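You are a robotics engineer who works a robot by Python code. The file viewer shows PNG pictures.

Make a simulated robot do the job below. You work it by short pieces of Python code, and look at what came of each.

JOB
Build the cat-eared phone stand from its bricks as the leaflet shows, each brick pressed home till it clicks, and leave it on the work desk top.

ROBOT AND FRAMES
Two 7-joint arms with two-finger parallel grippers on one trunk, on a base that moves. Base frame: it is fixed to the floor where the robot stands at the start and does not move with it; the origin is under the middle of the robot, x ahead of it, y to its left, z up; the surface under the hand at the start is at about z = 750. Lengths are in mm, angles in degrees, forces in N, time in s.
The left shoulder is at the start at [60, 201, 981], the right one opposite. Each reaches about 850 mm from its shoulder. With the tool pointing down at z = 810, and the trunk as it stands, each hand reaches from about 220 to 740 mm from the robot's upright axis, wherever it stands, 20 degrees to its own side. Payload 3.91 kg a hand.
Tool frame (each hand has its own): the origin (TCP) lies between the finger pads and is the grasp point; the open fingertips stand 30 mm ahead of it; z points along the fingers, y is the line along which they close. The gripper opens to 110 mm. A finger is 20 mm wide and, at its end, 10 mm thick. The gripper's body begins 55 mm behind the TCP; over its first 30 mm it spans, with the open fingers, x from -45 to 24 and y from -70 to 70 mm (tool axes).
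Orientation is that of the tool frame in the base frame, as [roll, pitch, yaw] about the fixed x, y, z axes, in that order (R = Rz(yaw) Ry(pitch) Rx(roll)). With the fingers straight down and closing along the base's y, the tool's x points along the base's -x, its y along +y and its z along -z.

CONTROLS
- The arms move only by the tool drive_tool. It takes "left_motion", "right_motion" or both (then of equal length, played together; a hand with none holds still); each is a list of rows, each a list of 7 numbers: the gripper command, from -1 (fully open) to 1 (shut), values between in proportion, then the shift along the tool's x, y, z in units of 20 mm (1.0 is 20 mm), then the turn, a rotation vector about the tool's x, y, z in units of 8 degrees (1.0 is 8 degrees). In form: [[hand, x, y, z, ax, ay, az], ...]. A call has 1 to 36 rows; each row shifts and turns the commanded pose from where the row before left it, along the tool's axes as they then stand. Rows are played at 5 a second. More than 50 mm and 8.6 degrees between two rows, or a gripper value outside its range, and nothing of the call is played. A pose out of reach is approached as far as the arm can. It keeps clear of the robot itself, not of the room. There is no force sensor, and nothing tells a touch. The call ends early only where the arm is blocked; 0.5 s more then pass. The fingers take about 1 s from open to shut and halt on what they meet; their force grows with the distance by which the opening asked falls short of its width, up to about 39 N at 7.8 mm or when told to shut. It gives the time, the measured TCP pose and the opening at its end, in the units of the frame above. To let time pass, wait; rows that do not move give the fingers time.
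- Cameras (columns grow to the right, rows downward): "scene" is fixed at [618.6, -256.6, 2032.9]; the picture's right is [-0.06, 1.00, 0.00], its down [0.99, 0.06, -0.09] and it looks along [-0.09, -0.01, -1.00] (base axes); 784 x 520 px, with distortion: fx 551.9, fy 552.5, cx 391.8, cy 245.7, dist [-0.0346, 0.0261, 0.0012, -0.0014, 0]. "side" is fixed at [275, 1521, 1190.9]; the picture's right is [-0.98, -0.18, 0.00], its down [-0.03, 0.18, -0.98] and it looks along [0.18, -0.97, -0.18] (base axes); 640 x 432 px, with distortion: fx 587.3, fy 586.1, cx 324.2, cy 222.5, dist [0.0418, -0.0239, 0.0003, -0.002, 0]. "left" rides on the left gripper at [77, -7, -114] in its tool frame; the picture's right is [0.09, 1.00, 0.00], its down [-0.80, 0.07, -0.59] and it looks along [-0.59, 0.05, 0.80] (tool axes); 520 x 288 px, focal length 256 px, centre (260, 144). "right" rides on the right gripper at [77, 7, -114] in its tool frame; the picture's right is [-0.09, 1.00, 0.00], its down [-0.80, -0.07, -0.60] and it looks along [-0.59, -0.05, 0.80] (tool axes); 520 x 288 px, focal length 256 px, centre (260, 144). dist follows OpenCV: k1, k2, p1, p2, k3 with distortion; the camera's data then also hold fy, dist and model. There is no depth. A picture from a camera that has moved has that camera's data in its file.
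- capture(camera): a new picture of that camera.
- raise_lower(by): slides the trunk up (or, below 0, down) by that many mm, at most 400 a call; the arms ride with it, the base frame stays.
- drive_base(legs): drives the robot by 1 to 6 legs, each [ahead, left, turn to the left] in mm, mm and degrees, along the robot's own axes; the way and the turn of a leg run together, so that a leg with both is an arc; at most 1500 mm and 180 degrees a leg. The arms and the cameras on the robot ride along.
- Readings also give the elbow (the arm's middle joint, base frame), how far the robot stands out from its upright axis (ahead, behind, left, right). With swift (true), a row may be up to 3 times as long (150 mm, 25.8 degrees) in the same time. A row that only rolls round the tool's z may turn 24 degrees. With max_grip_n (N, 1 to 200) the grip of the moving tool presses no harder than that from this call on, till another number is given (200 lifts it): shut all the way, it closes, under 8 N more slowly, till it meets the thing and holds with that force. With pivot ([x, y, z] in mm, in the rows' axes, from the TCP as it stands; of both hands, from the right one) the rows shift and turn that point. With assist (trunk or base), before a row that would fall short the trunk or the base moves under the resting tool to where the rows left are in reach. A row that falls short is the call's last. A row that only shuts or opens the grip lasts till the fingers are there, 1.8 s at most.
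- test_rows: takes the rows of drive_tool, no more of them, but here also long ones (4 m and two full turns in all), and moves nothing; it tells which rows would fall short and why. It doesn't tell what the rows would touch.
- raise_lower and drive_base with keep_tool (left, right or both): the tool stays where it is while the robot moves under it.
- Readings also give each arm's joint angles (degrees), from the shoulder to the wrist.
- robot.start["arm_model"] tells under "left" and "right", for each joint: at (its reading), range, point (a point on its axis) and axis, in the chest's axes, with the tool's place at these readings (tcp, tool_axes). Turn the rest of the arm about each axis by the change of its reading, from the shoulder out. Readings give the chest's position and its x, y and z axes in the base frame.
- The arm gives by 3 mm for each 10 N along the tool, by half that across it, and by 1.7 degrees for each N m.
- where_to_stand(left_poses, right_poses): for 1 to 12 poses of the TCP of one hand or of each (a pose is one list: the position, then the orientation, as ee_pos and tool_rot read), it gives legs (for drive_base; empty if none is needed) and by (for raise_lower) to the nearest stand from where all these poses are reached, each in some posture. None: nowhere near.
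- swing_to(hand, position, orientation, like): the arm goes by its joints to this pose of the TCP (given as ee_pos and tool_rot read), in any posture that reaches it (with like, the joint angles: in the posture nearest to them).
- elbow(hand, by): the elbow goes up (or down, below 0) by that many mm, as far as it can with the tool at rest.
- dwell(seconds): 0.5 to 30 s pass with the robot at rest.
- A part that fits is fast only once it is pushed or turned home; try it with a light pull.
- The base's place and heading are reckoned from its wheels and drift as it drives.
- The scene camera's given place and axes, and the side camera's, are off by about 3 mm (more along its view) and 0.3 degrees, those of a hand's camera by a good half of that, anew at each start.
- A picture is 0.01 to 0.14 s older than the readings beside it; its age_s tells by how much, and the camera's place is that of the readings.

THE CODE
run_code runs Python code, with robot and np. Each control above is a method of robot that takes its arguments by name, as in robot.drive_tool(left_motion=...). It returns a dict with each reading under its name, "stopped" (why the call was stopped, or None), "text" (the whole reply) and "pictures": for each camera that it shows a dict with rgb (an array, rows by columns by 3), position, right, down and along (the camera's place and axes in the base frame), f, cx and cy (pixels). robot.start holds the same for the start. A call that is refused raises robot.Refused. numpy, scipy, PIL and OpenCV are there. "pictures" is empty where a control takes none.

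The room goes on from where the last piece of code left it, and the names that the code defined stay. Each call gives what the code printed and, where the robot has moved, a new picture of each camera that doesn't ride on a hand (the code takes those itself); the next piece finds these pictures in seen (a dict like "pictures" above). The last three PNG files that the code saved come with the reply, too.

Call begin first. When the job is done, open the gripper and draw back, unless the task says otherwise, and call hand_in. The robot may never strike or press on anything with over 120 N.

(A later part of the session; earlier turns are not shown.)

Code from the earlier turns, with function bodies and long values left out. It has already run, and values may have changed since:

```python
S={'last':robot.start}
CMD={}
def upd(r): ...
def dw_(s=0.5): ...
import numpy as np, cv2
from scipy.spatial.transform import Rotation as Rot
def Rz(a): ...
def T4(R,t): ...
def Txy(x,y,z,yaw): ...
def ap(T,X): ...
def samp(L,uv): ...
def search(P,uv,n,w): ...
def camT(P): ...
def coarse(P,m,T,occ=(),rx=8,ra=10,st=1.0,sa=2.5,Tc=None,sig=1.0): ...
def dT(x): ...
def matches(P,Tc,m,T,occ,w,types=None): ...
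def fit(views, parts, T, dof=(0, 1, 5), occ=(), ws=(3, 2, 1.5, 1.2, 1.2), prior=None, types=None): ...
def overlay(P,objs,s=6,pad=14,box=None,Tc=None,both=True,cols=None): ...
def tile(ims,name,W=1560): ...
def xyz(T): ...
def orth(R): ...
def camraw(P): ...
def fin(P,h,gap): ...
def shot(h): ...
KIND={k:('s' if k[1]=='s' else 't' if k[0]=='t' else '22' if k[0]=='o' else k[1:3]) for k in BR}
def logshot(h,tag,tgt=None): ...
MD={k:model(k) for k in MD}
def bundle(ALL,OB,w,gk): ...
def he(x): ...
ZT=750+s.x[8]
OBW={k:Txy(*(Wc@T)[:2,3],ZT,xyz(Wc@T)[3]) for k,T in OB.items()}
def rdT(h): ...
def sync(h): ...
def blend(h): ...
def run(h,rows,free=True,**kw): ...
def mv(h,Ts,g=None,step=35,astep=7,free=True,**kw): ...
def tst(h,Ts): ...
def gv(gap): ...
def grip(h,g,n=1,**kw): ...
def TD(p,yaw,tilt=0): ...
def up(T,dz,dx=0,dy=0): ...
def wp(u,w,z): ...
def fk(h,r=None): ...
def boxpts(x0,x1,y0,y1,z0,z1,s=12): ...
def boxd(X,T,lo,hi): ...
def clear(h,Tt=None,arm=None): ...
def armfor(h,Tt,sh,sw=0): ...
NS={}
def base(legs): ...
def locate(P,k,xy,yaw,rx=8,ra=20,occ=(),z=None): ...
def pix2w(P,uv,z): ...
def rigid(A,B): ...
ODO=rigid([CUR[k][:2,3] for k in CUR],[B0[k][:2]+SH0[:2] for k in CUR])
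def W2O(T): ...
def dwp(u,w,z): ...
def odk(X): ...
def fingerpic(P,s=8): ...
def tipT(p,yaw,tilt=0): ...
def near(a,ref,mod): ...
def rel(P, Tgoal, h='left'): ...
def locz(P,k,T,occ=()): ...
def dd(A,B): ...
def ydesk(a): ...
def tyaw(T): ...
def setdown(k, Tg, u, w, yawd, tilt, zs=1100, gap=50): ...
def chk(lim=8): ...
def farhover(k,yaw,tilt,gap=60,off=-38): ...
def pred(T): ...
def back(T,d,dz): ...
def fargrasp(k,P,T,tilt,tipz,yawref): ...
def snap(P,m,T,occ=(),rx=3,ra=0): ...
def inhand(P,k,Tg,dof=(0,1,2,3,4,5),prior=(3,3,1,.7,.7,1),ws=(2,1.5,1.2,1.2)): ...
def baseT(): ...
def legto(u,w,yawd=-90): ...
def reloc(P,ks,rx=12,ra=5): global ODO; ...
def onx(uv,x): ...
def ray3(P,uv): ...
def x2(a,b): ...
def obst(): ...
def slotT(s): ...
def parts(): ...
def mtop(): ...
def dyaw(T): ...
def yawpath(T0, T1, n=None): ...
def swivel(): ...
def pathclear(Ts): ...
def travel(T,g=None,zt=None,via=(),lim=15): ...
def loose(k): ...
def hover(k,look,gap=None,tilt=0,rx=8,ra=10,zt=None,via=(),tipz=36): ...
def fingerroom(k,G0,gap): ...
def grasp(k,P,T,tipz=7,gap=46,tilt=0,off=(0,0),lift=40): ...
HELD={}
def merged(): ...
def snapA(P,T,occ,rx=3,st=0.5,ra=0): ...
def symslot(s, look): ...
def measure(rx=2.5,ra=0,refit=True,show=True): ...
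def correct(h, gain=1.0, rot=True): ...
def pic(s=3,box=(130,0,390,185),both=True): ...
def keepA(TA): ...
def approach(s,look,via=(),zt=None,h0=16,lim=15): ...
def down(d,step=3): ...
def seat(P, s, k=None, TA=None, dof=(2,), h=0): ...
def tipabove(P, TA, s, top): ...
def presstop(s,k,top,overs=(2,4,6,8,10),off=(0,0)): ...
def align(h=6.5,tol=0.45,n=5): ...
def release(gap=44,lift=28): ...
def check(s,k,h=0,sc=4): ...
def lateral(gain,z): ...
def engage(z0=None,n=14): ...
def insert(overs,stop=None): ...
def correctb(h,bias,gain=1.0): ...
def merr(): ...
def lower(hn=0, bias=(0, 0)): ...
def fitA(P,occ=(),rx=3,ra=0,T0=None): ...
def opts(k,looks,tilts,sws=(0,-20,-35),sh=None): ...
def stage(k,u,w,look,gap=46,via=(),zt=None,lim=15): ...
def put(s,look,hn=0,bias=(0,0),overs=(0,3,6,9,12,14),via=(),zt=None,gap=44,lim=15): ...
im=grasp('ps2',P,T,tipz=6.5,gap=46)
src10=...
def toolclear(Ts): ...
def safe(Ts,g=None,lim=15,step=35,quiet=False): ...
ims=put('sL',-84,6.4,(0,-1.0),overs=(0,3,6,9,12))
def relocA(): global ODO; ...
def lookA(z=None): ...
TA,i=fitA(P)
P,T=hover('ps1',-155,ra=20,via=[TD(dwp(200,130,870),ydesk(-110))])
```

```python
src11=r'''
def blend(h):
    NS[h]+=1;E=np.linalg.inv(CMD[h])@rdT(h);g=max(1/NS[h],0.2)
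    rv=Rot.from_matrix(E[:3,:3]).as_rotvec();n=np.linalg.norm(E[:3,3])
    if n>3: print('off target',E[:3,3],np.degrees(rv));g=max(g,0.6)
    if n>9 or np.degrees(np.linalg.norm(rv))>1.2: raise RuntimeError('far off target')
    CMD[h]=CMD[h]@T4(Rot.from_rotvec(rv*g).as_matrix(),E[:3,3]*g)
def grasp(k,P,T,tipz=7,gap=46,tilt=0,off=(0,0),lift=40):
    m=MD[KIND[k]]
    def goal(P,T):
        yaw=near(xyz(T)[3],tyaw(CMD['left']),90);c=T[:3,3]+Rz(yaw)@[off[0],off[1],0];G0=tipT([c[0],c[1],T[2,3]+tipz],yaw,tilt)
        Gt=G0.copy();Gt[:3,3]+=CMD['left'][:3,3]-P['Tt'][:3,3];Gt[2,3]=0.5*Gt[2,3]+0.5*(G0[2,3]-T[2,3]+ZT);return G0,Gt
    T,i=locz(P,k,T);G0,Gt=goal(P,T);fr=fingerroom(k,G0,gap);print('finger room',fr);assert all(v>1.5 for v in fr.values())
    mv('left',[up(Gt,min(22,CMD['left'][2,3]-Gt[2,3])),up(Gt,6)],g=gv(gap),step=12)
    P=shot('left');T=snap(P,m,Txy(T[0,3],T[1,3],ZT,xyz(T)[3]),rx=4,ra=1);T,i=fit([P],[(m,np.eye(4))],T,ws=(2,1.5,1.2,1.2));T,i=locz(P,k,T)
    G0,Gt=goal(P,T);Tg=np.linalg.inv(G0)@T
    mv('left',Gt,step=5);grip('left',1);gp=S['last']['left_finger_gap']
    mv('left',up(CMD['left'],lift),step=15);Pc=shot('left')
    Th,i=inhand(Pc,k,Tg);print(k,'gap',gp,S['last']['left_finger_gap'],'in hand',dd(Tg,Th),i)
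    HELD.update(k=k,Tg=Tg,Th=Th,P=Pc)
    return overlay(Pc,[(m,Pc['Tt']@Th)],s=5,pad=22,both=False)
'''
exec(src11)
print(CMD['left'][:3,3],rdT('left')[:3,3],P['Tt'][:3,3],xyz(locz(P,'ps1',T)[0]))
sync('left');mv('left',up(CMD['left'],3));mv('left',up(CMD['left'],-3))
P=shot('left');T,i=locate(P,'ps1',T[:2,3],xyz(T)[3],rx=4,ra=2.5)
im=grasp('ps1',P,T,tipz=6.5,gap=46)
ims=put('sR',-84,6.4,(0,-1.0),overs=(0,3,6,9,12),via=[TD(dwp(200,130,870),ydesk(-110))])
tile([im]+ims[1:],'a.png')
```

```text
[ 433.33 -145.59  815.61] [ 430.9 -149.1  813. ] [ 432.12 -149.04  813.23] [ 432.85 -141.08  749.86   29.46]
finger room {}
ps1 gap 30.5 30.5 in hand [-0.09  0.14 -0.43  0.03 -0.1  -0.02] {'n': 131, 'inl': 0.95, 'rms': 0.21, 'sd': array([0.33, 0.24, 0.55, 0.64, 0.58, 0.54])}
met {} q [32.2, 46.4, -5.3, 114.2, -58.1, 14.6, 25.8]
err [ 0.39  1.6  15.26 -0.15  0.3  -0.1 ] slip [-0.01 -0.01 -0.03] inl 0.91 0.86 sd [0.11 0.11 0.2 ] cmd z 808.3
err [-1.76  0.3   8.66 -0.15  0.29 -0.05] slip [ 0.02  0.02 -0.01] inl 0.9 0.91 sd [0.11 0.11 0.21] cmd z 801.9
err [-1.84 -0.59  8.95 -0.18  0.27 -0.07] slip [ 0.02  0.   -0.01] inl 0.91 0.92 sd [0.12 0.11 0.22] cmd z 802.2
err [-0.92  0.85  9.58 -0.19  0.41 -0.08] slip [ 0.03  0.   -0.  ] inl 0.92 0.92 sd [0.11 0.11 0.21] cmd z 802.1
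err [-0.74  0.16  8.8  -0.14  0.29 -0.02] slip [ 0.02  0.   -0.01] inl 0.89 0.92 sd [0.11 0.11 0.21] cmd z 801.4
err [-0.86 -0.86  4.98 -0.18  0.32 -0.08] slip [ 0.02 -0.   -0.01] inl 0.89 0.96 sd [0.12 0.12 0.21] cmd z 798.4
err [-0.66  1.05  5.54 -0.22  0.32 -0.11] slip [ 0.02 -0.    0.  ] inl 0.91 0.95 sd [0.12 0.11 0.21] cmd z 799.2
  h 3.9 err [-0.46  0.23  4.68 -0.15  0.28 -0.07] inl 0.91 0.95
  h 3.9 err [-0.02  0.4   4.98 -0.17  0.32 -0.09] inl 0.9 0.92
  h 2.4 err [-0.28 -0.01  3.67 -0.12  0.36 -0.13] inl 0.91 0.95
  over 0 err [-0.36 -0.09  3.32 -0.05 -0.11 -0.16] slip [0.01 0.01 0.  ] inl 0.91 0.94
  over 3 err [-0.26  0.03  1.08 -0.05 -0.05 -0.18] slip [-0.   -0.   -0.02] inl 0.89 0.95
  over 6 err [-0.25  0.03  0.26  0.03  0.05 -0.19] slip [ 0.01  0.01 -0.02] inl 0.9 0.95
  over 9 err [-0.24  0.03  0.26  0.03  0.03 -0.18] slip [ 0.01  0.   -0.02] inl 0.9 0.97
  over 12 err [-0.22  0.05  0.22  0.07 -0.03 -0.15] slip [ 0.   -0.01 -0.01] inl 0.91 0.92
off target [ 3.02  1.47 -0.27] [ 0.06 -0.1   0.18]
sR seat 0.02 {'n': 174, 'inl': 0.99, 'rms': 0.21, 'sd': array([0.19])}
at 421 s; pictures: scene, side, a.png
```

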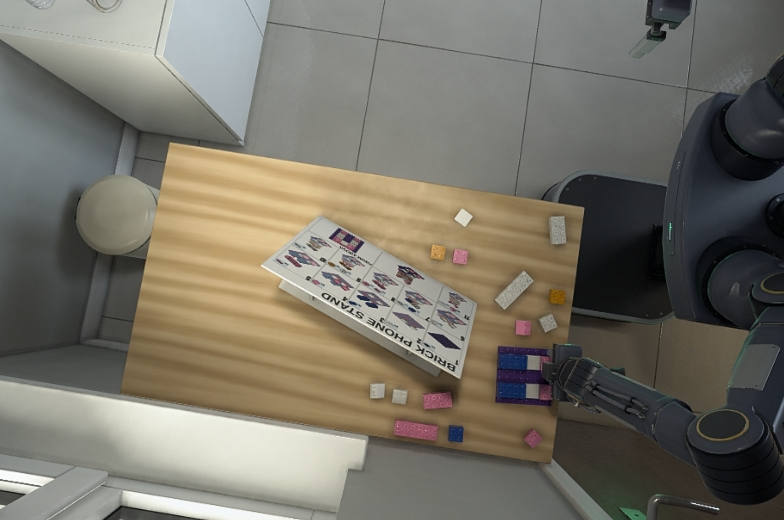

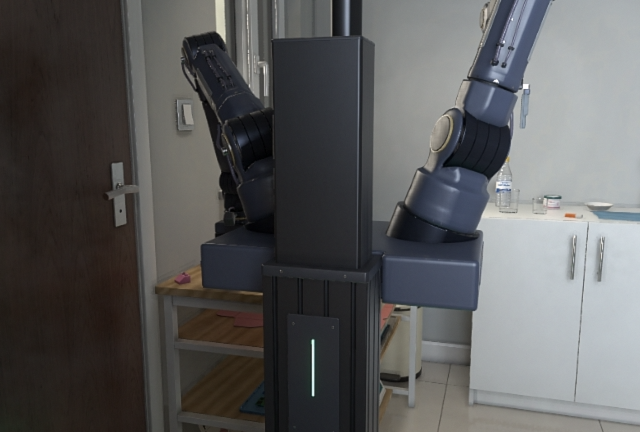

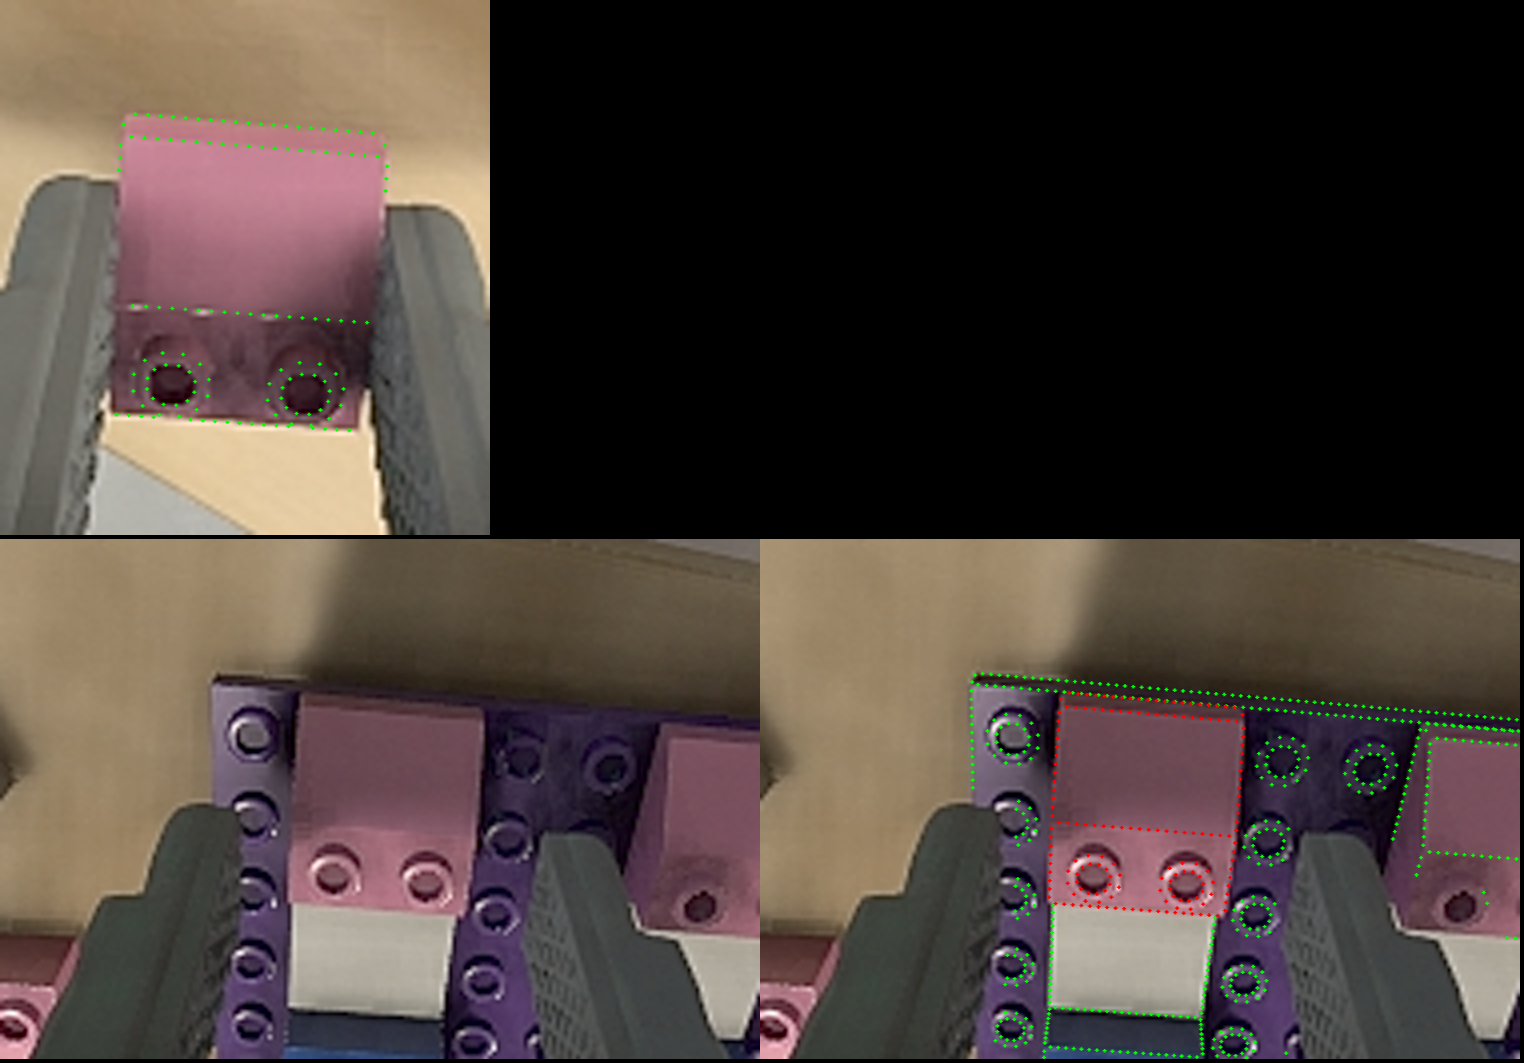

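```python
opts('ps4',[-36],[18],sws=(0,-15,-26))
P,T=hover('ps4',-36,gap=60,tilt=18,tipz=38)
im=grasp('ps4',P,T,tipz=4.2,gap=46,tilt=18);print(clear('left'))
tile([im],'a.png')
P,T=stage('ps4',150,62,0,gap=48)
tile([im,overlay(P,[(MD['s'],T)],s=4,pad=22,both=False)],'a.png')
```

```text
ps4 -36 18 d 411 [{'wall': ('tool', 26)}, {'wall': ('tool', 26), 'handle': ('fore', 56)}, {'wall': ('tool', 26), 'handle': ('fore', 42)}]
met {'wall': ('tool', 24)} q [34.7, 46.7, -22.9, 104.1, -39.5, -2.3, 45.8]
ps4 seen [-0.56  3.09  0.    0.26] {'n': 180, 'inl': 0.89, 'rms': 0.21, 'sd': array([0.09, 0.12, 0.44]), 's': np.float64(0.4)}
finger room {}
ps4 gap 30.8 30.8 in hand [-0.16 -1.05 -0.21  0.34  0.03 -0.41] {'n': 136, 'inl': 0.96, 'rms': 0.17, 'sd': array([0.18, 0.64, 0.53, 0.43, 0.48, 0.49])}
{'wall': ('tool', 27), 'handle': ('fore', 69)}
room {} fingers {}
met {'wall': ('tool', 25)} q [-47.7, 75.9, -38.4, 115.4, 18.6, 14.7, 100.6]
ps4 set down [151.18  60.84] {'n': 180, 'inl': 0.86, 'rms': 0.27, 'sd': array([0.1 , 0.14, 0.46]), 's': np.float64(0.38)}
at 440 s; pictures: scene, side, a.png
```

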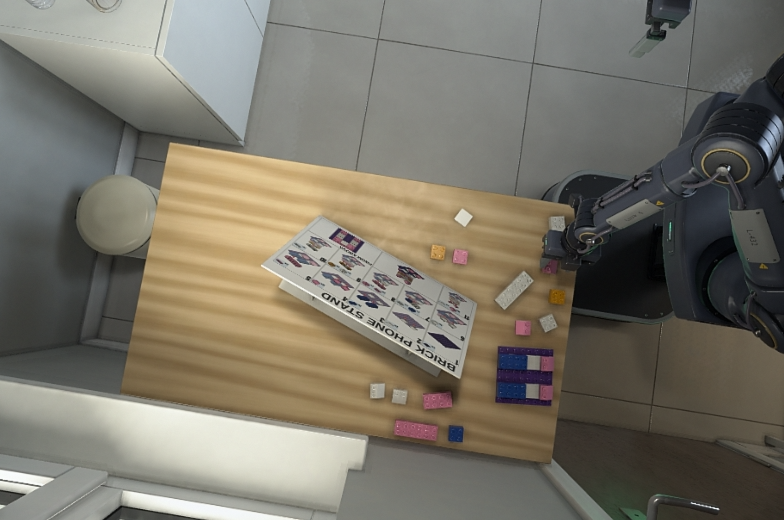

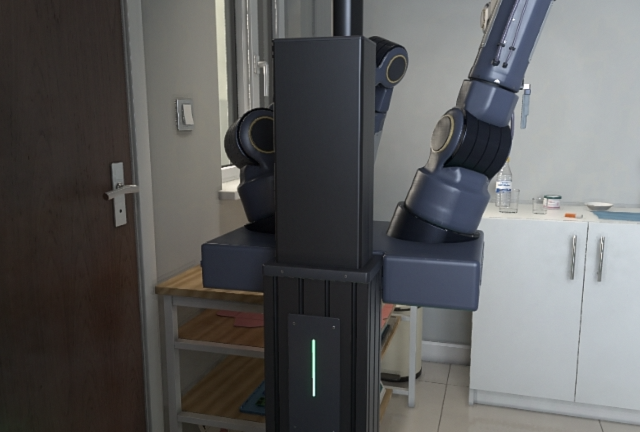

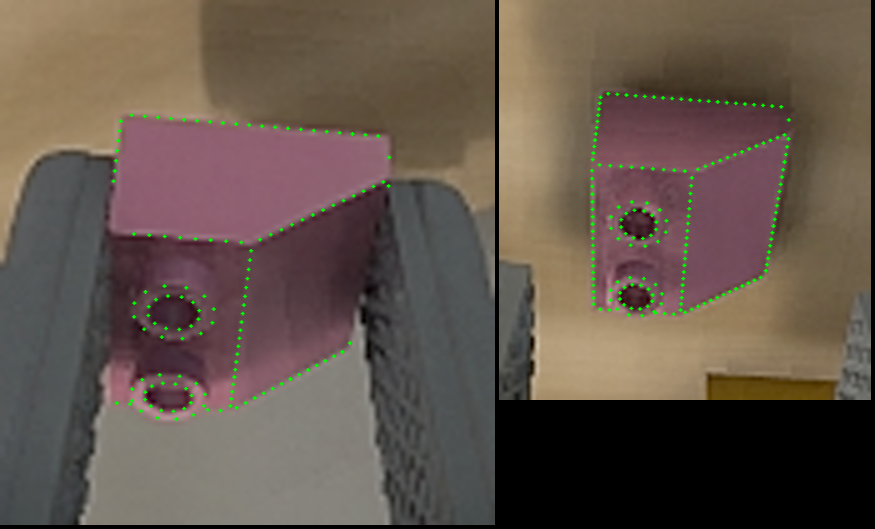

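```python
for bu,zs in [(100,1140),(150,1140),(200,1140),(150,1080)]:
    sh=dwp(bu+201,-288+58,zs);print('--- base u',bu,'z',zs)
    opts('p26',[0],[14],sws=(0,-25),sh=sh);opts('ws1',[0],[0],sws=(0,-25),sh=sh);opts('ws1',[-90],[20],sws=(0,-25),sh=sh);opts('ws2',[-83],[18,28],sws=(0,-25),sh=sh)
```

```text
--- base u 100 z 1140
p26 0 14 d 604 [{'leaf': ('fore', 32), 'strut': ('tool', 40), 'sill': ('tool', 40), 'wall': ('tool', 15)}, {'leaf': ('fore', 42), 'strut': ('tool', 40), 'sill': ('tool', 40), 'wall': ('tool', 15)}]
ws1 0 0 d 643 [{'leaf': ('fore', 13), 'strut': ('tool', 28), 'sill': ('wrist', 26), 'wall': ('tool', 60)}, {'leaf': ('fore', 19), 'strut': ('tool', 28), 'sill': ('wrist', 26), 'wall': ('tool', 60)}]
ws1 -90 20 d 573 [{'leaf': ('fore', 30), 'strut': ('tool', 62), 'sill': ('tool', 60), 'wall': ('tool', 46)}, {'leaf': ('fore', 39), 'strut': ('tool', 62), 'sill': ('tool', 60), 'wall': ('tool', 46), 'switch': ('fore', 66)}]
ws2 -83 18 d 622 [{'leaf': ('fore', 6), 'strut': ('tool', 66), 'sill': ('tool', 29), 'wall': ('tool', 53)}, {'leaf': ('fore', 15), 'strut': ('tool', 66), 'sill': ('tool', 29), 'wall': ('tool', 53)}]
ws2 -83 28 d 591 [{'leaf': ('fore', 6), 'strut': ('tool', 57), 'sill': ('tool', 47), 'wall': ('tool', 55)}, {'leaf': ('fore', 18), 'strut': ('tool', 57), 'sill': ('tool', 47), 'wall': ('tool', 55)}]
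--- base u 150 z 1140
p26 0 14 d 589 [{'leaf': ('fore', 39), 'strut': ('tool', 40), 'sill': ('tool', 40), 'wall': ('tool', 15)}, {'leaf': ('fore', 49), 'strut': ('tool', 40), 'sill': ('tool', 40), 'wall': ('tool', 15), 'switch': ('fore', 49)}]
ws1 0 0 d 629 [{'leaf': ('fore', 26), 'strut': ('tool', 28), 'sill': ('wrist', 26), 'wall': ('tool', 60)}, {'leaf': ('fore', 35), 'strut': ('tool', 28), 'sill': ('wrist', 26), 'wall': ('tool', 60)}]
ws1 -90 20 d 558 [{'leaf': ('fore', 33), 'strut': ('tool', 62), 'sill': ('tool', 60), 'wall': ('tool', 46)}, {'leaf': ('fore', 42), 'strut': ('tool', 62), 'sill': ('tool', 60), 'wall': ('upper', 37), 'switch': ('fore', 46)}]
ws2 -83 18 d 609 [{'leaf': ('fore', 14), 'strut': ('tool', 66), 'sill': ('tool', 29), 'wall': ('tool', 53)}, {'leaf': ('fore', 25), 'strut': ('tool', 66), 'sill': ('tool', 29), 'wall': ('tool', 53)}]
ws2 -83 28 d 578 [{'leaf': ('fore', 10), 'strut': ('tool', 57), 'sill': ('tool', 47), 'wall': ('tool', 55)}, {'leaf': ('fore', 23), 'strut': ('tool', 57), 'sill': ('tool', 47), 'wall': ('tool', 55), 'switch': ('fore', 65)}]
--- base u 200 z 1140
p26 0 14 d 578 [{'leaf': ('fore', 43), 'strut': ('tool', 40), 'sill': ('tool', 40), 'wall': ('tool', 15), 'switch': ('fore', 67)}, {'leaf': ('fore', 54), 'strut': ('tool', 40), 'sill': ('tool', 40), 'wall': ('tool', 15), 'switch': ('fore', 28)}]
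ws1 0 0 d 620 [{'leaf': ('fore', 36), 'strut': ('tool', 28), 'sill': ('wrist', 26), 'wall': ('tool', 60)}, {'leaf': ('tool', 41), 'strut': ('tool', 28), 'sill': ('wrist', 26), 'wall': ('upper', 49), 'switch': ('fore', 53)}]
ws1 -90 20 d 547 [{'leaf': ('fore', 36), 'strut': ('tool', 62), 'sill': ('tool', 60), 'wall': ('tool', 46)}, {'leaf': ('fore', 44), 'strut': ('tool', 62), 'sill': ('tool', 60), 'wall': ('upper', 11), 'switch': ('fore', 27)}]
ws2 -83 18 d 601 [{'leaf': ('fore', 21), 'strut': ('tool', 66), 'sill': ('tool', 29), 'wall': ('tool', 53)}, {'leaf': ('fore', 32), 'strut': ('tool', 66), 'sill': ('tool', 29), 'wall': ('upper', 45), 'switch': ('fore', 52)}]
ws2 -83 28 d 569 [{'leaf': ('fore', 15), 'strut': ('tool', 57), 'sill': ('tool', 47), 'wall': ('tool', 55)}, {'leaf': ('fore', 27), 'strut': ('tool', 57), 'sill': ('tool', 47), 'wall': ('upper', 31), 'switch': ('fore', 45)}]
--- base u 150 z 1080
p26 0 14 d 576 [{'leaf': ('fore', 37), 'strut': ('tool', 40), 'sill': ('tool', 40), 'wall': ('tool', 15)}, {'leaf': ('fore', 49), 'strut': ('tool', 40), 'sill': ('tool', 40), 'wall': ('tool', 15), 'switch': ('fore', 50)}]
ws1 0 0 d 618 [{'leaf': ('fore', 25), 'strut': ('tool', 28), 'sill': ('wrist', 26), 'wall': ('tool', 60)}, {'leaf': ('fore', 36), 'strut': ('tool', 28), 'sill': ('wrist', 26), 'wall': ('tool', 60)}]
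ws1 -90 20 d 543 [{'leaf': ('fore', 33), 'strut': ('tool', 62), 'sill': ('tool', 60), 'wall': ('tool', 46)}, {'leaf': ('fore', 42), 'strut': ('tool', 62), 'sill': ('tool', 60), 'wall': ('upper', 35), 'switch': ('fore', 49)}]
ws2 -83 18 d 596 [{'leaf': ('fore', 13), 'strut': ('tool', 66), 'sill': ('tool', 29), 'wall': ('tool', 53)}, {'leaf': ('fore', 25), 'strut': ('tool', 66), 'sill': ('tool', 29), 'wall': ('tool', 53)}]
ws2 -83 28 d 563 [{'leaf': ('fore', 10), 'strut': ('tool', 57), 'sill': ('tool', 47), 'wall': ('tool', 55)}, {'leaf': ('fore', 24), 'strut': ('tool', 57), 'sill': ('tool', 47), 'wall': ('upper', 53), 'switch': ('fore', 66)}]
at 440 s; pictures: none, as the robot has not moved
```

```python
def shiftbase(u,w=-290):
    b=odk(baseT()[:3,3]);A=odk(W2O(OBW['P'])[:3,3]);T=W2O(OBW['P'])
    Tt=TD(dwp(A[0]-(u-b[0]),A[1]+10-(w-b[1]),mtop()+110),xyz(T)[3]+90)
    travel(Tt,None if HELD.get('keep') else gv(100))
    sh,el,wr=fk('left');print('elbow u after move',odk(el)[0]+u-b[0]);assert odk(el)[0]+u-b[0]<525
    base([legto(u,w)]);dw_();print(clear('left'));return relocA()
shiftbase(150,-292)
P,T=hover('b22',3,gap=56,tilt=16,tipz=36,via=[tipT(dwp(500,150,ZT+85),ydesk(3),16)])
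im=grasp('b22',P,T,tipz=7,gap=44,tilt=16);print(clear('left'))
tile([im],'a.png')
```

```text
met {} q [0.2, 39.3, -14.6, 118.7, -30.3, 21.2, 21.8]
elbow u after move 439.9619141307656
stopped None [554.7, 489.1, -93.4] desk [ 143.03 -296.81] [438.0, 287.0, 353.0, 371.0]
{'wall': ('upper', 106)}
shift [ 0.76 -0.28  0.98 -0.02] 0.89
base [ 146.71 -291.38] -95.45338933578157
met {'leaf': ('tool', 21), 'wall': ('tool', 21), 'strut': ('tool', 51)} q [-2.7, 68.5, -41.3, 79.6, 5.0, 30.0, 76.3]
b22 seen [1.23 5.28 0.   0.37] {'n': 210, 'inl': 0.94, 'rms': 0.23, 'sd': array([0.11, 0.08, 0.41]), 's': np.float64(0.51)}
finger room {'p26': 15.2}
b22 gap 30.5 30.5 in hand [ 0.51 -0.07 -0.71 -0.1   0.19  0.21] {'n': 167, 'inl': 0.93, 'rms': 0.21, 'sd': array([0.51, 0.21, 0.47, 0.5 , 0.42, 0.52])}
{'leaf': ('tool', 28), 'strut': ('tool', 52), 'wall': ('tool', 24), 'switch': ('fore', 93)}
at 457 s; pictures: scene, side, a.png
```

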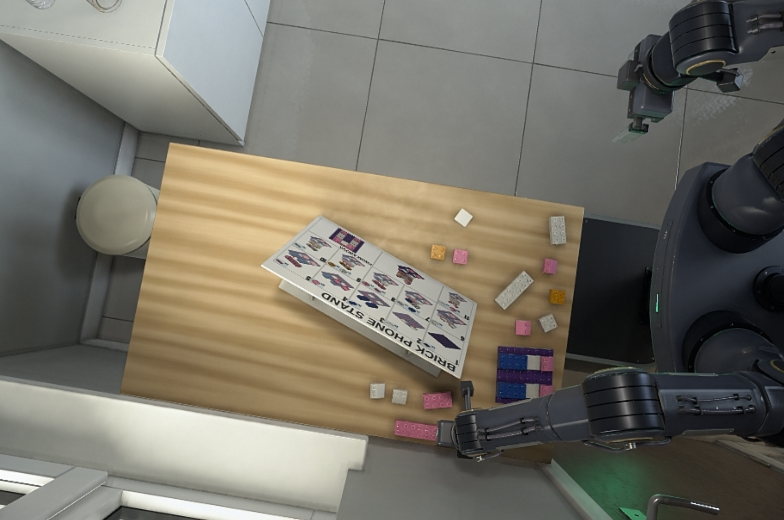

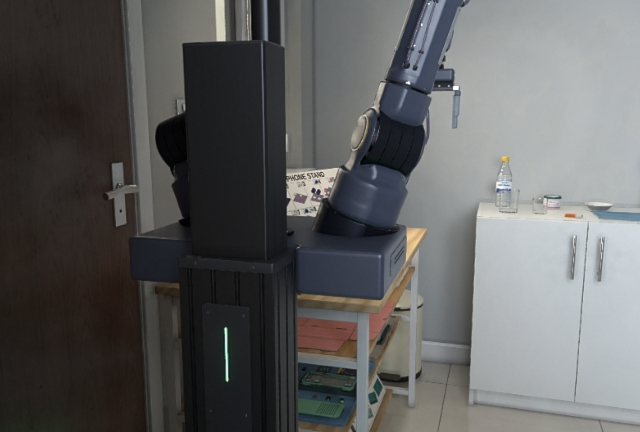

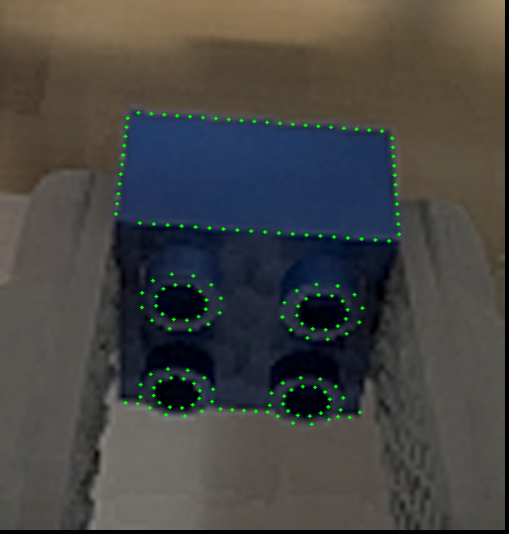

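```python
c=CMD['left'];safe([up(c,0,0,80)])
P,T=stage('b22',85,215,-90,gap=46,via=[tipT(dwp(400,110,ZT+85),ydesk(-30),16),tipT(dwp(230,110,ZT+85),ydesk(-80),16)])
keep={k:W2O(OBW[k]) for k in('P','ps4','b22')}
travel(TD(dwp(170,200,900),ydesk(-90)),gv(105));P=shot('left')
reloc(P,['w26','p22','o2','t1','ps3'],rx=8,ra=5)
for k in keep: OBW[k]=ODO@keep[k]
tile([overlay(P,[(MD[KIND[k]],W2O(OBW[k])) for k in('w26','p22','o2','t1','b22')],s=3,box=[0,0,520,200],both=False)],'a.png')
```

```text
met {'wall': ('tool', 27)} q [-5.6, 61.6, -42.5, 99.5, 5.0, 17.1, 74.3]
room {} fingers {}
met {'wall': ('tool', 28)} q [-42.5, 77.8, -20.3, 85.7, -18.4, 17.0, 52.9]
b22 set down [ 84.51 213.75] {'n': 209, 'inl': 0.88, 'rms': 0.25, 'sd': array([0.11, 0.09, 0.43]), 's': np.float64(0.58)}
met {} q [-26.0, 60.1, -9.2, 88.9, -16.8, 39.7, 34.4]
p22 [0.26 2.53 0.   0.29] 0.96 0.46
o2 [ 0.65  2.89  0.   -0.77] 0.94 0.59
res [0.2 0.2]
ODO [-12.61  -2.2    0.    -2.43] base [ 150.2  -288.71] -95.82847005947764
at 475 s; pictures: scene, side, a.png
```

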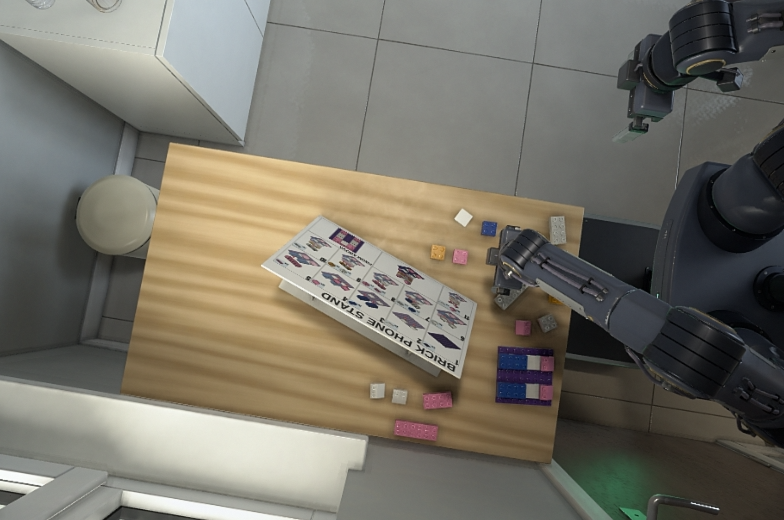

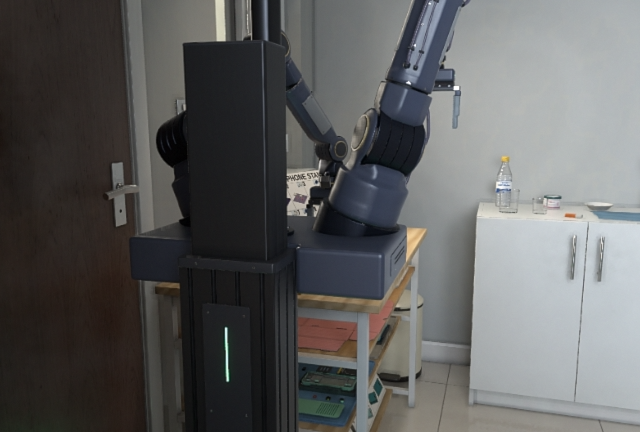

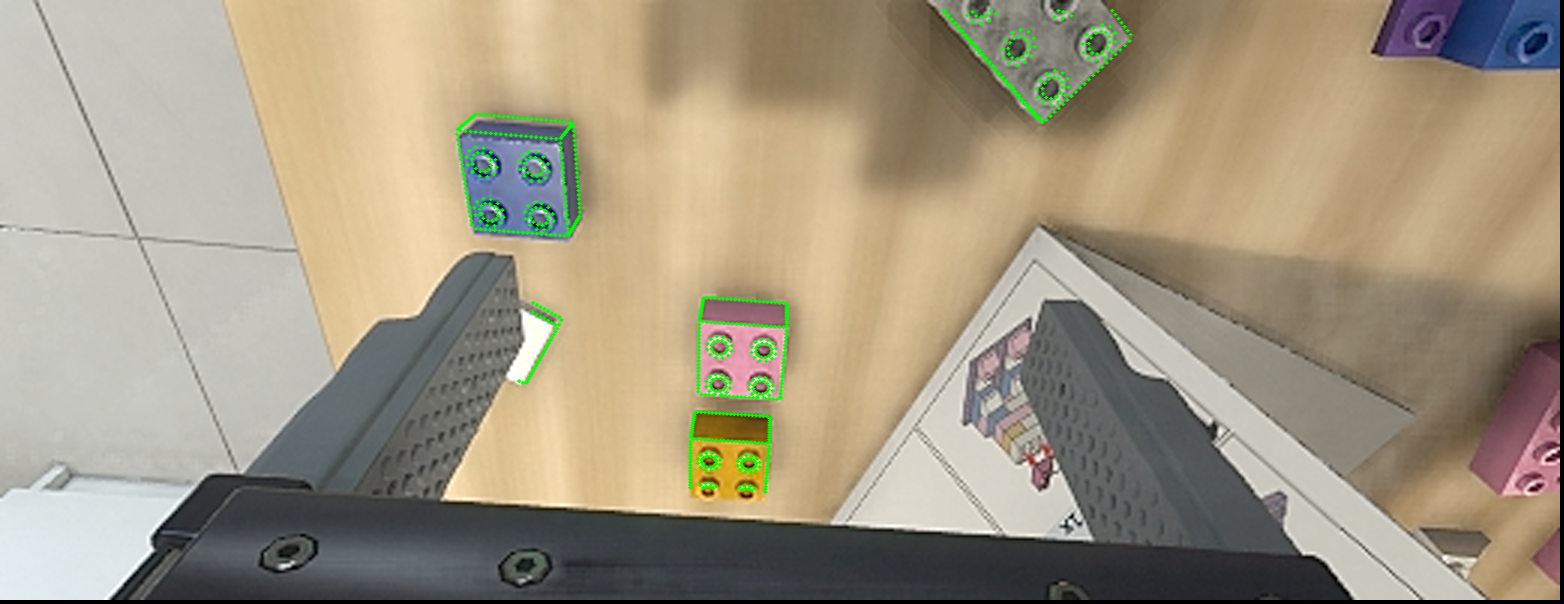

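```python
def hover2(k,wps,look,tilt,gap,tipz=34,du_=0,lim=12):
    T0=W2O(OBW[k]);yaw=near(xyz(T0)[3],ydesk(look),90);Th=tipT([T0[0,3]+du_,T0[1,3],ZT+tipz],yaw,tilt)
    safe(list(wps)+[Th],gv(gap),lim)
    P=shot('left');T,i=locate(P,k,T0[:2,3],xyz(T0)[3],rx=8,ra=5);print(k,'seen',xyz(T)-xyz(T0),i);OBW[k]=ODO@T;print(clear('left'))
    return P,T
P,T=hover2('p26',[TD(dwp(250,110,860),ydesk(-70)),tipT(dwp(420,110,ZT+80),ydesk(-20),15),tipT(dwp(545,170,ZT+70),ydesk(0),15),tipT(dwp(550,210,ZT+34),ydesk(0),15)],0,15,110,du_=-8)
tile([overlay(P,[(MD['26'],T)]+[(MD[KIND[k]],W2O(OBW[k])) for k in('p24','ws1','ws2')],s=3,box=[0,0,520,200],both=False)],'a.png')
```

```text
met {'leaf': ('fore', 32), 'wall': ('tool', 25), 'strut': ('tool', 35), 'sill': ('tool', 35)} q [1.7, 76.8, -40.5, 55.1, 6.6, 45.0, 76.1]
p26 seen [ 1.24 -1.29  0.   -0.42] {'n': 509, 'inl': 0.92, 'rms': 0.23, 'sd': array([0.07, 0.06, 0.13]), 's': np.float64(0.44)}
{'leaf': ('fore', 31), 'strut': ('tool', 35), 'sill': ('tool', 35), 'wall': ('tool', 25), 'switch': ('fore', 98)}
at 484 s; pictures: scene, side, a.png
```

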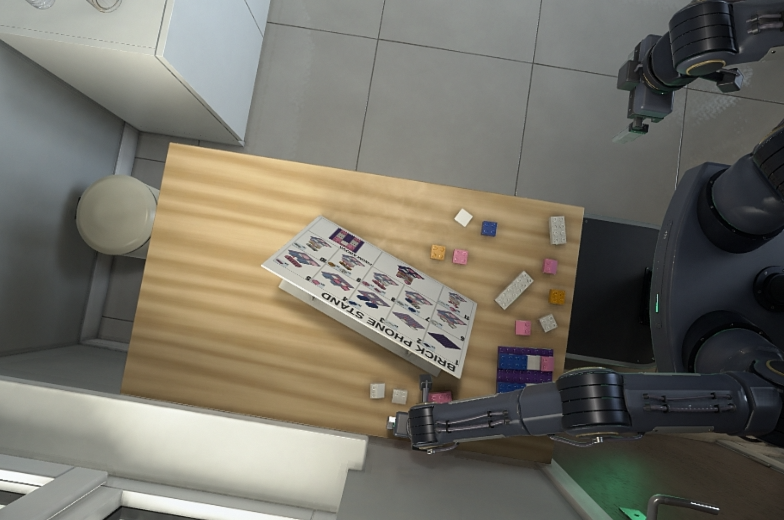

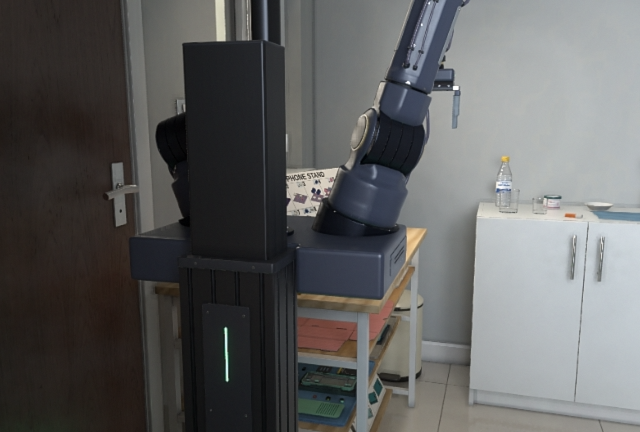

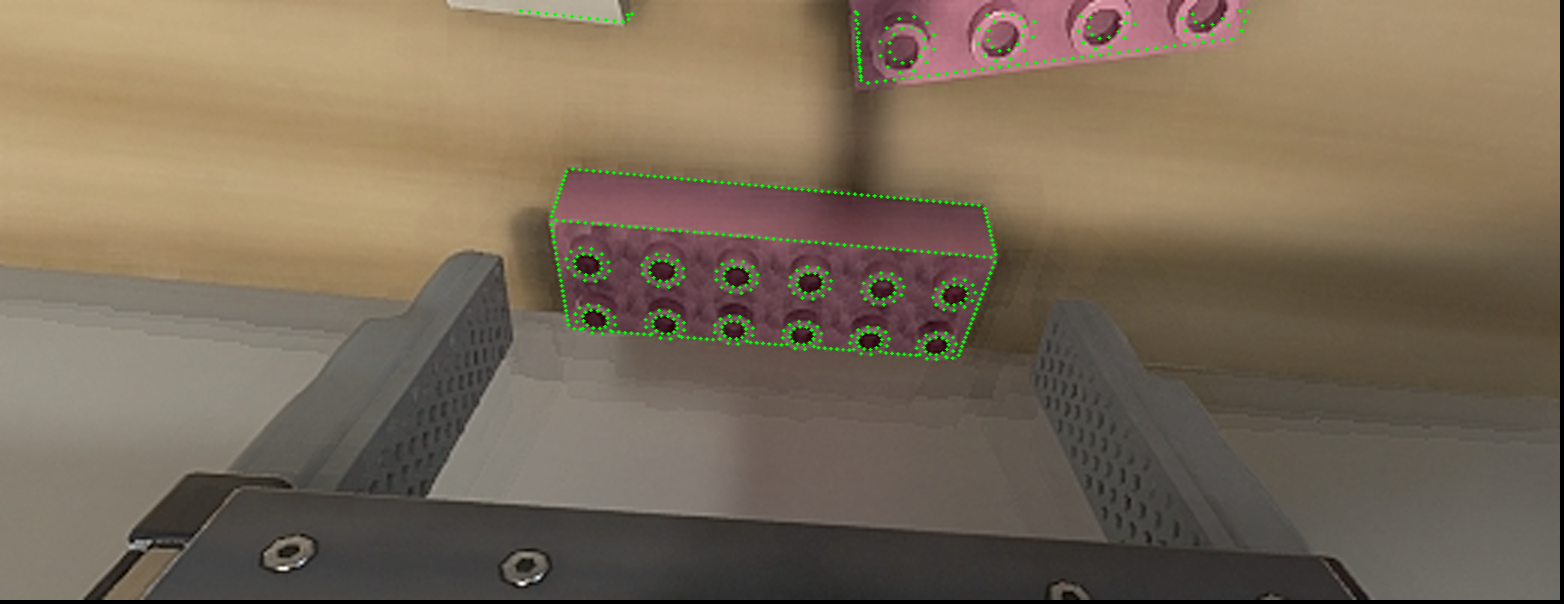

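```python
im=grasp('p26',P,T,tipz=7,gap=109.9,tilt=15,off=(-3,0),lift=22);print(clear('left'))
assert 92<S['last']['left_finger_gap']<97
safe([tipT(dwp(550,200,ZT+32),ydesk(0),15),tipT(dwp(545,160,ZT+75),ydesk(0),15)],lim=12)
P,T=stage('p26',95,140,-90,gap=109.9,via=[tipT(dwp(400,100,ZT+85),ydesk(-30),15),tipT(dwp(230,110,ZT+85),ydesk(-80),15)])
tile([im,overlay(P,[(MD['26'],T)],s=3,box=[0,0,520,200],both=False)],'a.png')
```

```text
finger room {}
p26 gap 94.6 94.6 in hand [-0.07  0.17 -0.22  0.47  0.11  0.05] {'n': 459, 'inl': 0.94, 'rms': 0.2, 'sd': array([0.09, 0.23, 0.19, 0.27, 0.25, 0.26])}
{'leaf': ('fore', 31), 'strut': ('tool', 37), 'sill': ('tool', 32), 'wall': ('tool', 21), 'switch': ('fore', 98)}
met {'leaf': ('tool', 34), 'strut': ('tool', 35), 'wall': ('tool', 25)} q [-8.0, 57.8, -43.2, 100.2, 4.8, 19.8, 70.6]
room {} fingers {'w26': 12.2}
met {} q [-52.2, 75.9, -23.7, 100.9, -11.5, 8.2, 54.5]
off target [-2.2   1.95  2.04] [-0.02  0.3  -0.07]
p26 set down [ 95.66 140.99] {'n': 511, 'inl': 0.9, 'rms': 0.25, 'sd': array([0.08, 0.06, 0.13]), 's': np.float64(0.48)}
at 504 s; pictures: scene, side, a.png
```

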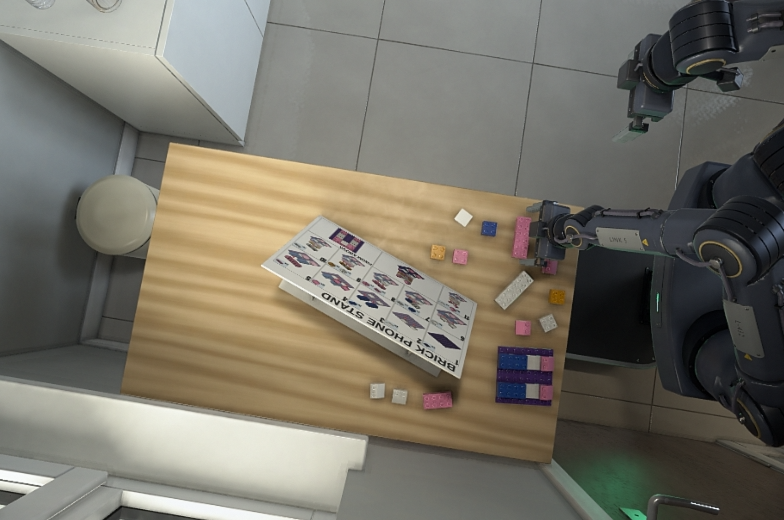

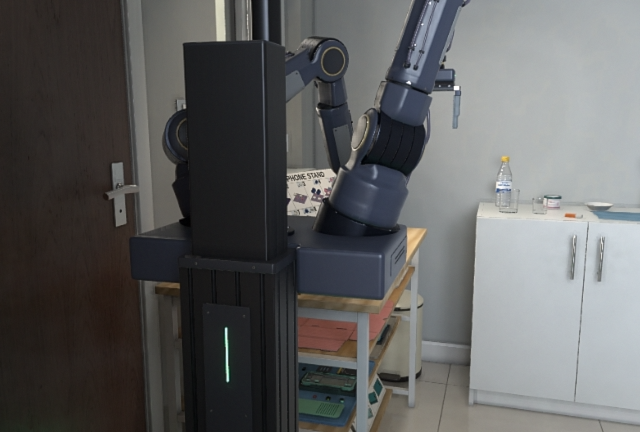

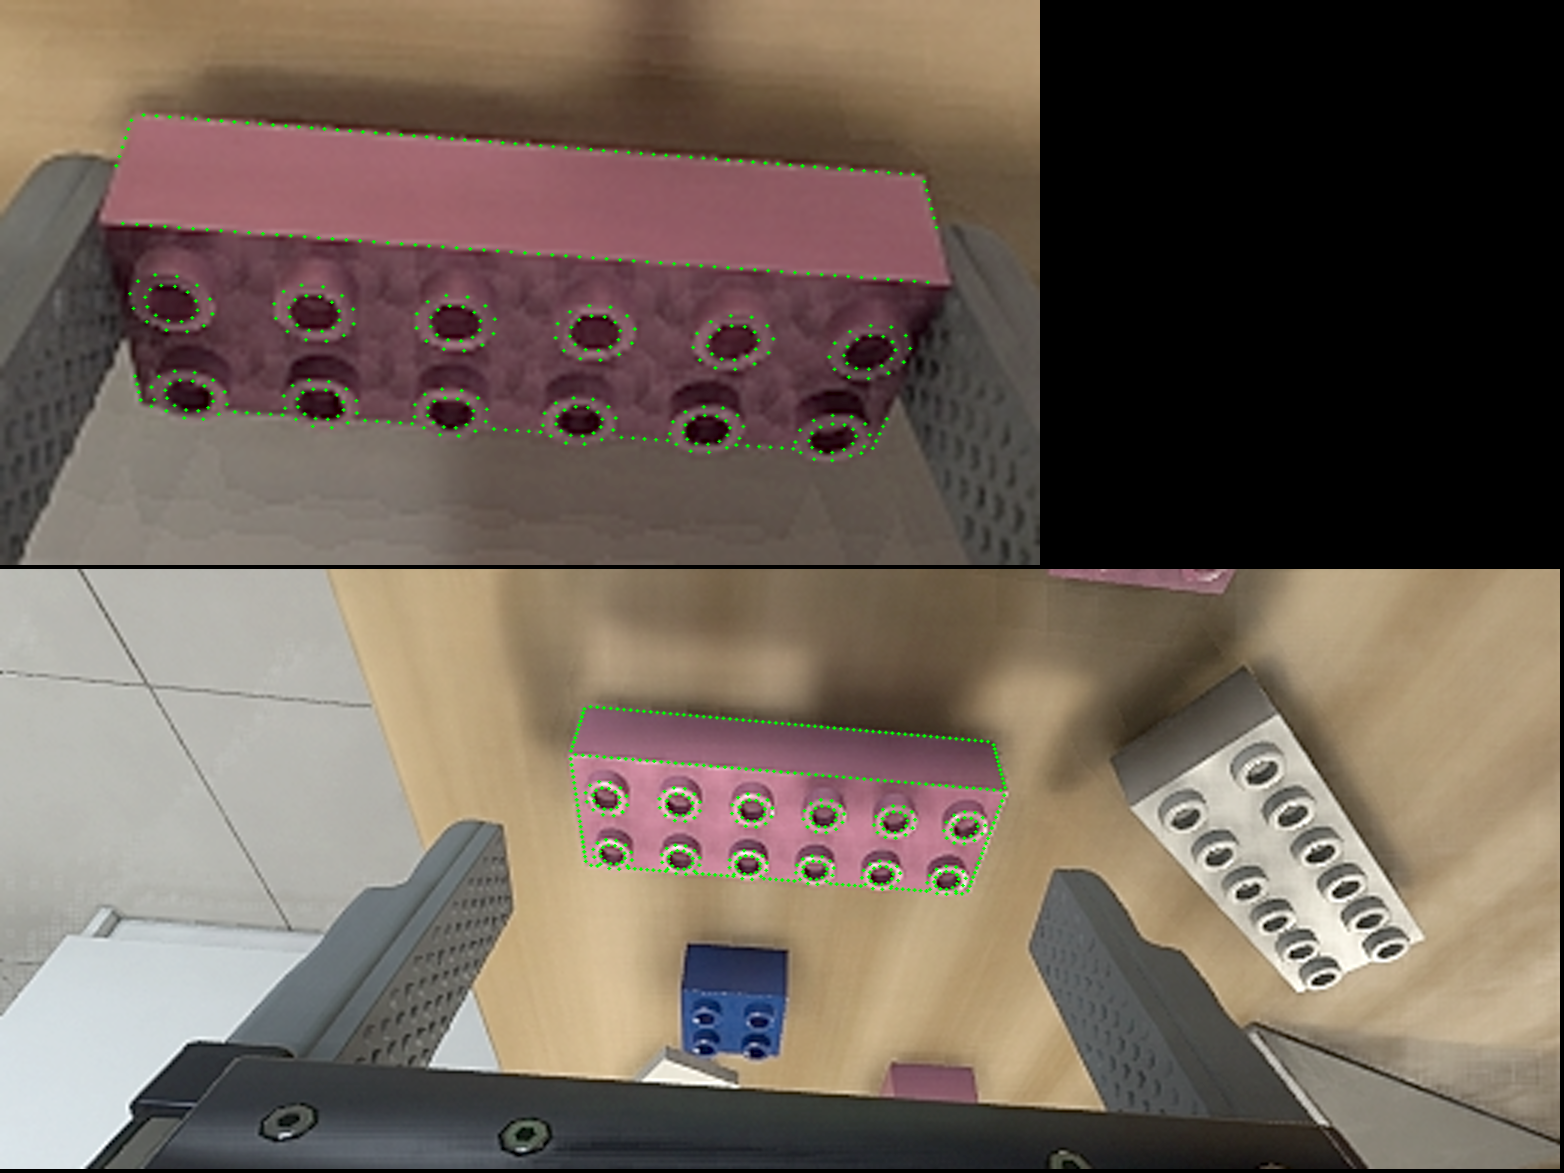

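```python
P,T=hover('p26',0)
im=grasp('p26',P,T,tipz=6.5,gap=46)
ims=put('p26',5,overs=(0,3,6,9,12,14),via=[TD(dwp(250,110,860),ydesk(0))])
tile([im]+ims,'a.png')
```

```text
met {} q [-49.6, 78.5, -29.2, 90.0, 27.5, 29.6, 103.8]
p26 seen [-0.61  0.66  0.   -0.07] {'n': 488, 'inl': 0.96, 'rms': 0.19, 'sd': array([0.06, 0.05, 0.1 ]), 's': np.float64(0.48)}
finger room {}
p26 gap 30.6 30.6 in hand [ 1.21 -0.14 -0.98  0.02  0.1  -0.31] {'n': 368, 'inl': 0.96, 'rms': 0.18, 'sd': array([0.16, 0.16, 0.24, 0.41, 0.26, 0.12])}
met {'leaf': ('tool', 57)} q [-8.1, 56.6, -29.6, 107.8, 16.4, 16.7, 70.6]
err [-0.63  0.21 14.27 -0.03  0.15 -0.61] slip [-0.07  0.01  0.01] inl 0.92 0.98 sd [0.07 0.1  0.19] cmd z 826.8
err [-0.03 -0.68  6.51  0.11  0.13  0.22] slip [-0.07  0.08  0.03] inl 0.91 0.97 sd [0.07 0.09 0.17] cmd z 818.8
err [-0.06 -0.36  6.68  0.09  0.14  0.25] slip [-0.07  0.07  0.03] inl 0.92 0.97 sd [0.07 0.09 0.17] cmd z 818.6
  h 3.9 err [ 0.98 -0.02  4.48  0.06  0.04  0.3 ] inl 0.92 0.97
  h 3.9 err [-0.18  0.03  4.01  0.16  0.08 -0.  ] inl 0.92 0.97
  over 0 err [-0.17  0.04  3.53  0.07  0.04 -0.01] slip [-0.07  0.08  0.03] inl 0.91 0.98
  over 3 err [-0.18  0.01  3.21  0.07  0.02  0.01] slip [-0.08  0.07  0.04] inl 0.92 0.98
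  over 6 err [-0.11  0.01  0.21  0.14 -0.03  0.02] slip [-0.06  0.08  0.03] inl 0.92 0.98
  over 9 err [-0.12 -0.    0.21  0.13 -0.03  0.02] slip [-0.06  0.07  0.05] inl 0.92 0.98
  over 12 err [-0.12 -0.01  0.18  0.13 -0.01  0.02] slip [-0.05  0.07  0.05] inl 0.92 0.99
  over 14 err [-0.16 -0.03  0.25 -0.01 -0.    0.01] slip [-0.06  0.06  0.09] inl 0.93 0.98
p26 seat -0.11 {'n': 488, 'inl': 0.96, 'rms': 0.21, 'sd': array([0.14])}
at 527 s; pictures: scene, side
```

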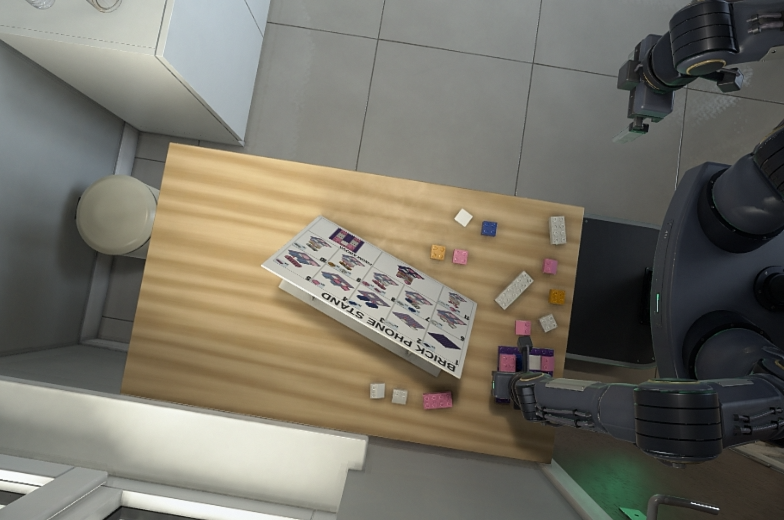

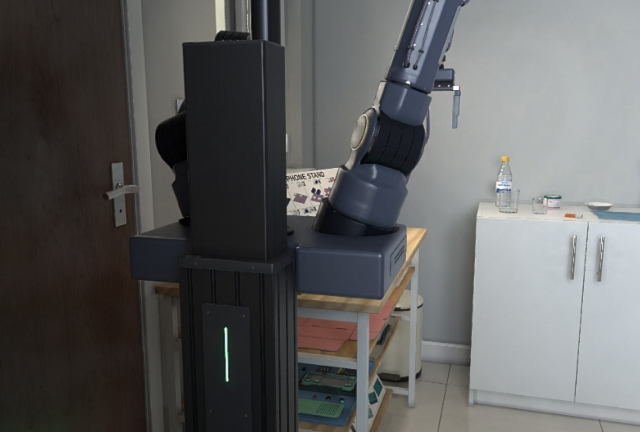

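```python
tile(ims,'b.png')
c=CMD['left']
P,T=hover2('ws1',[up(c,40),tipT(dwp(480,140,ZT+90),ydesk(-60),10),tipT(dwp(510,230,ZT+70),ydesk(-90),20),tipT(dwp(505,300,ZT+36),ydesk(-90),20)],-90,20,56,tipz=36)
tile([overlay(P,[(MD['s'],T)]+[(MD[KIND[k]],W2O(OBW[k])) for k in('p24','ws2')],s=3,box=[0,0,520,200],both=False)],'a.png')
print(swivel()[1]);b=T[:3,3];print(pred(tipT([b[0],b[1],ZT+4],ydesk(-90),20)))
```

```text
met {'leaf': ('fore', 43), 'wall': ('upper', 30), 'switch': ('fore', 39), 'sill': ('tool', 50)} q [21.8, 66.6, 3.1, 65.7, -32.1, 24.7, 1.7]
ws1 seen [-1.55 -1.57  0.    0.15] {'n': 179, 'inl': 0.94, 'rms': 0.2, 'sd': array([0.09, 0.13, 0.42]), 's': np.float64(0.46)}
{'leaf': ('fore', 43), 'strut': ('tool', 63), 'sill': ('tool', 51), 'wall': ('upper', 40), 'foot': ('tool', 76), 'switch': ('fore', 45)}
-22
{'leaf': ('fore', 40), 'strut': ('tool', 61), 'sill': ('tool', 60), 'wall': ('upper', 45), 'foot': ('tool', 55), 'switch': ('fore', 51)}
at 535 s; pictures: scene, side, b.png, a.png
```

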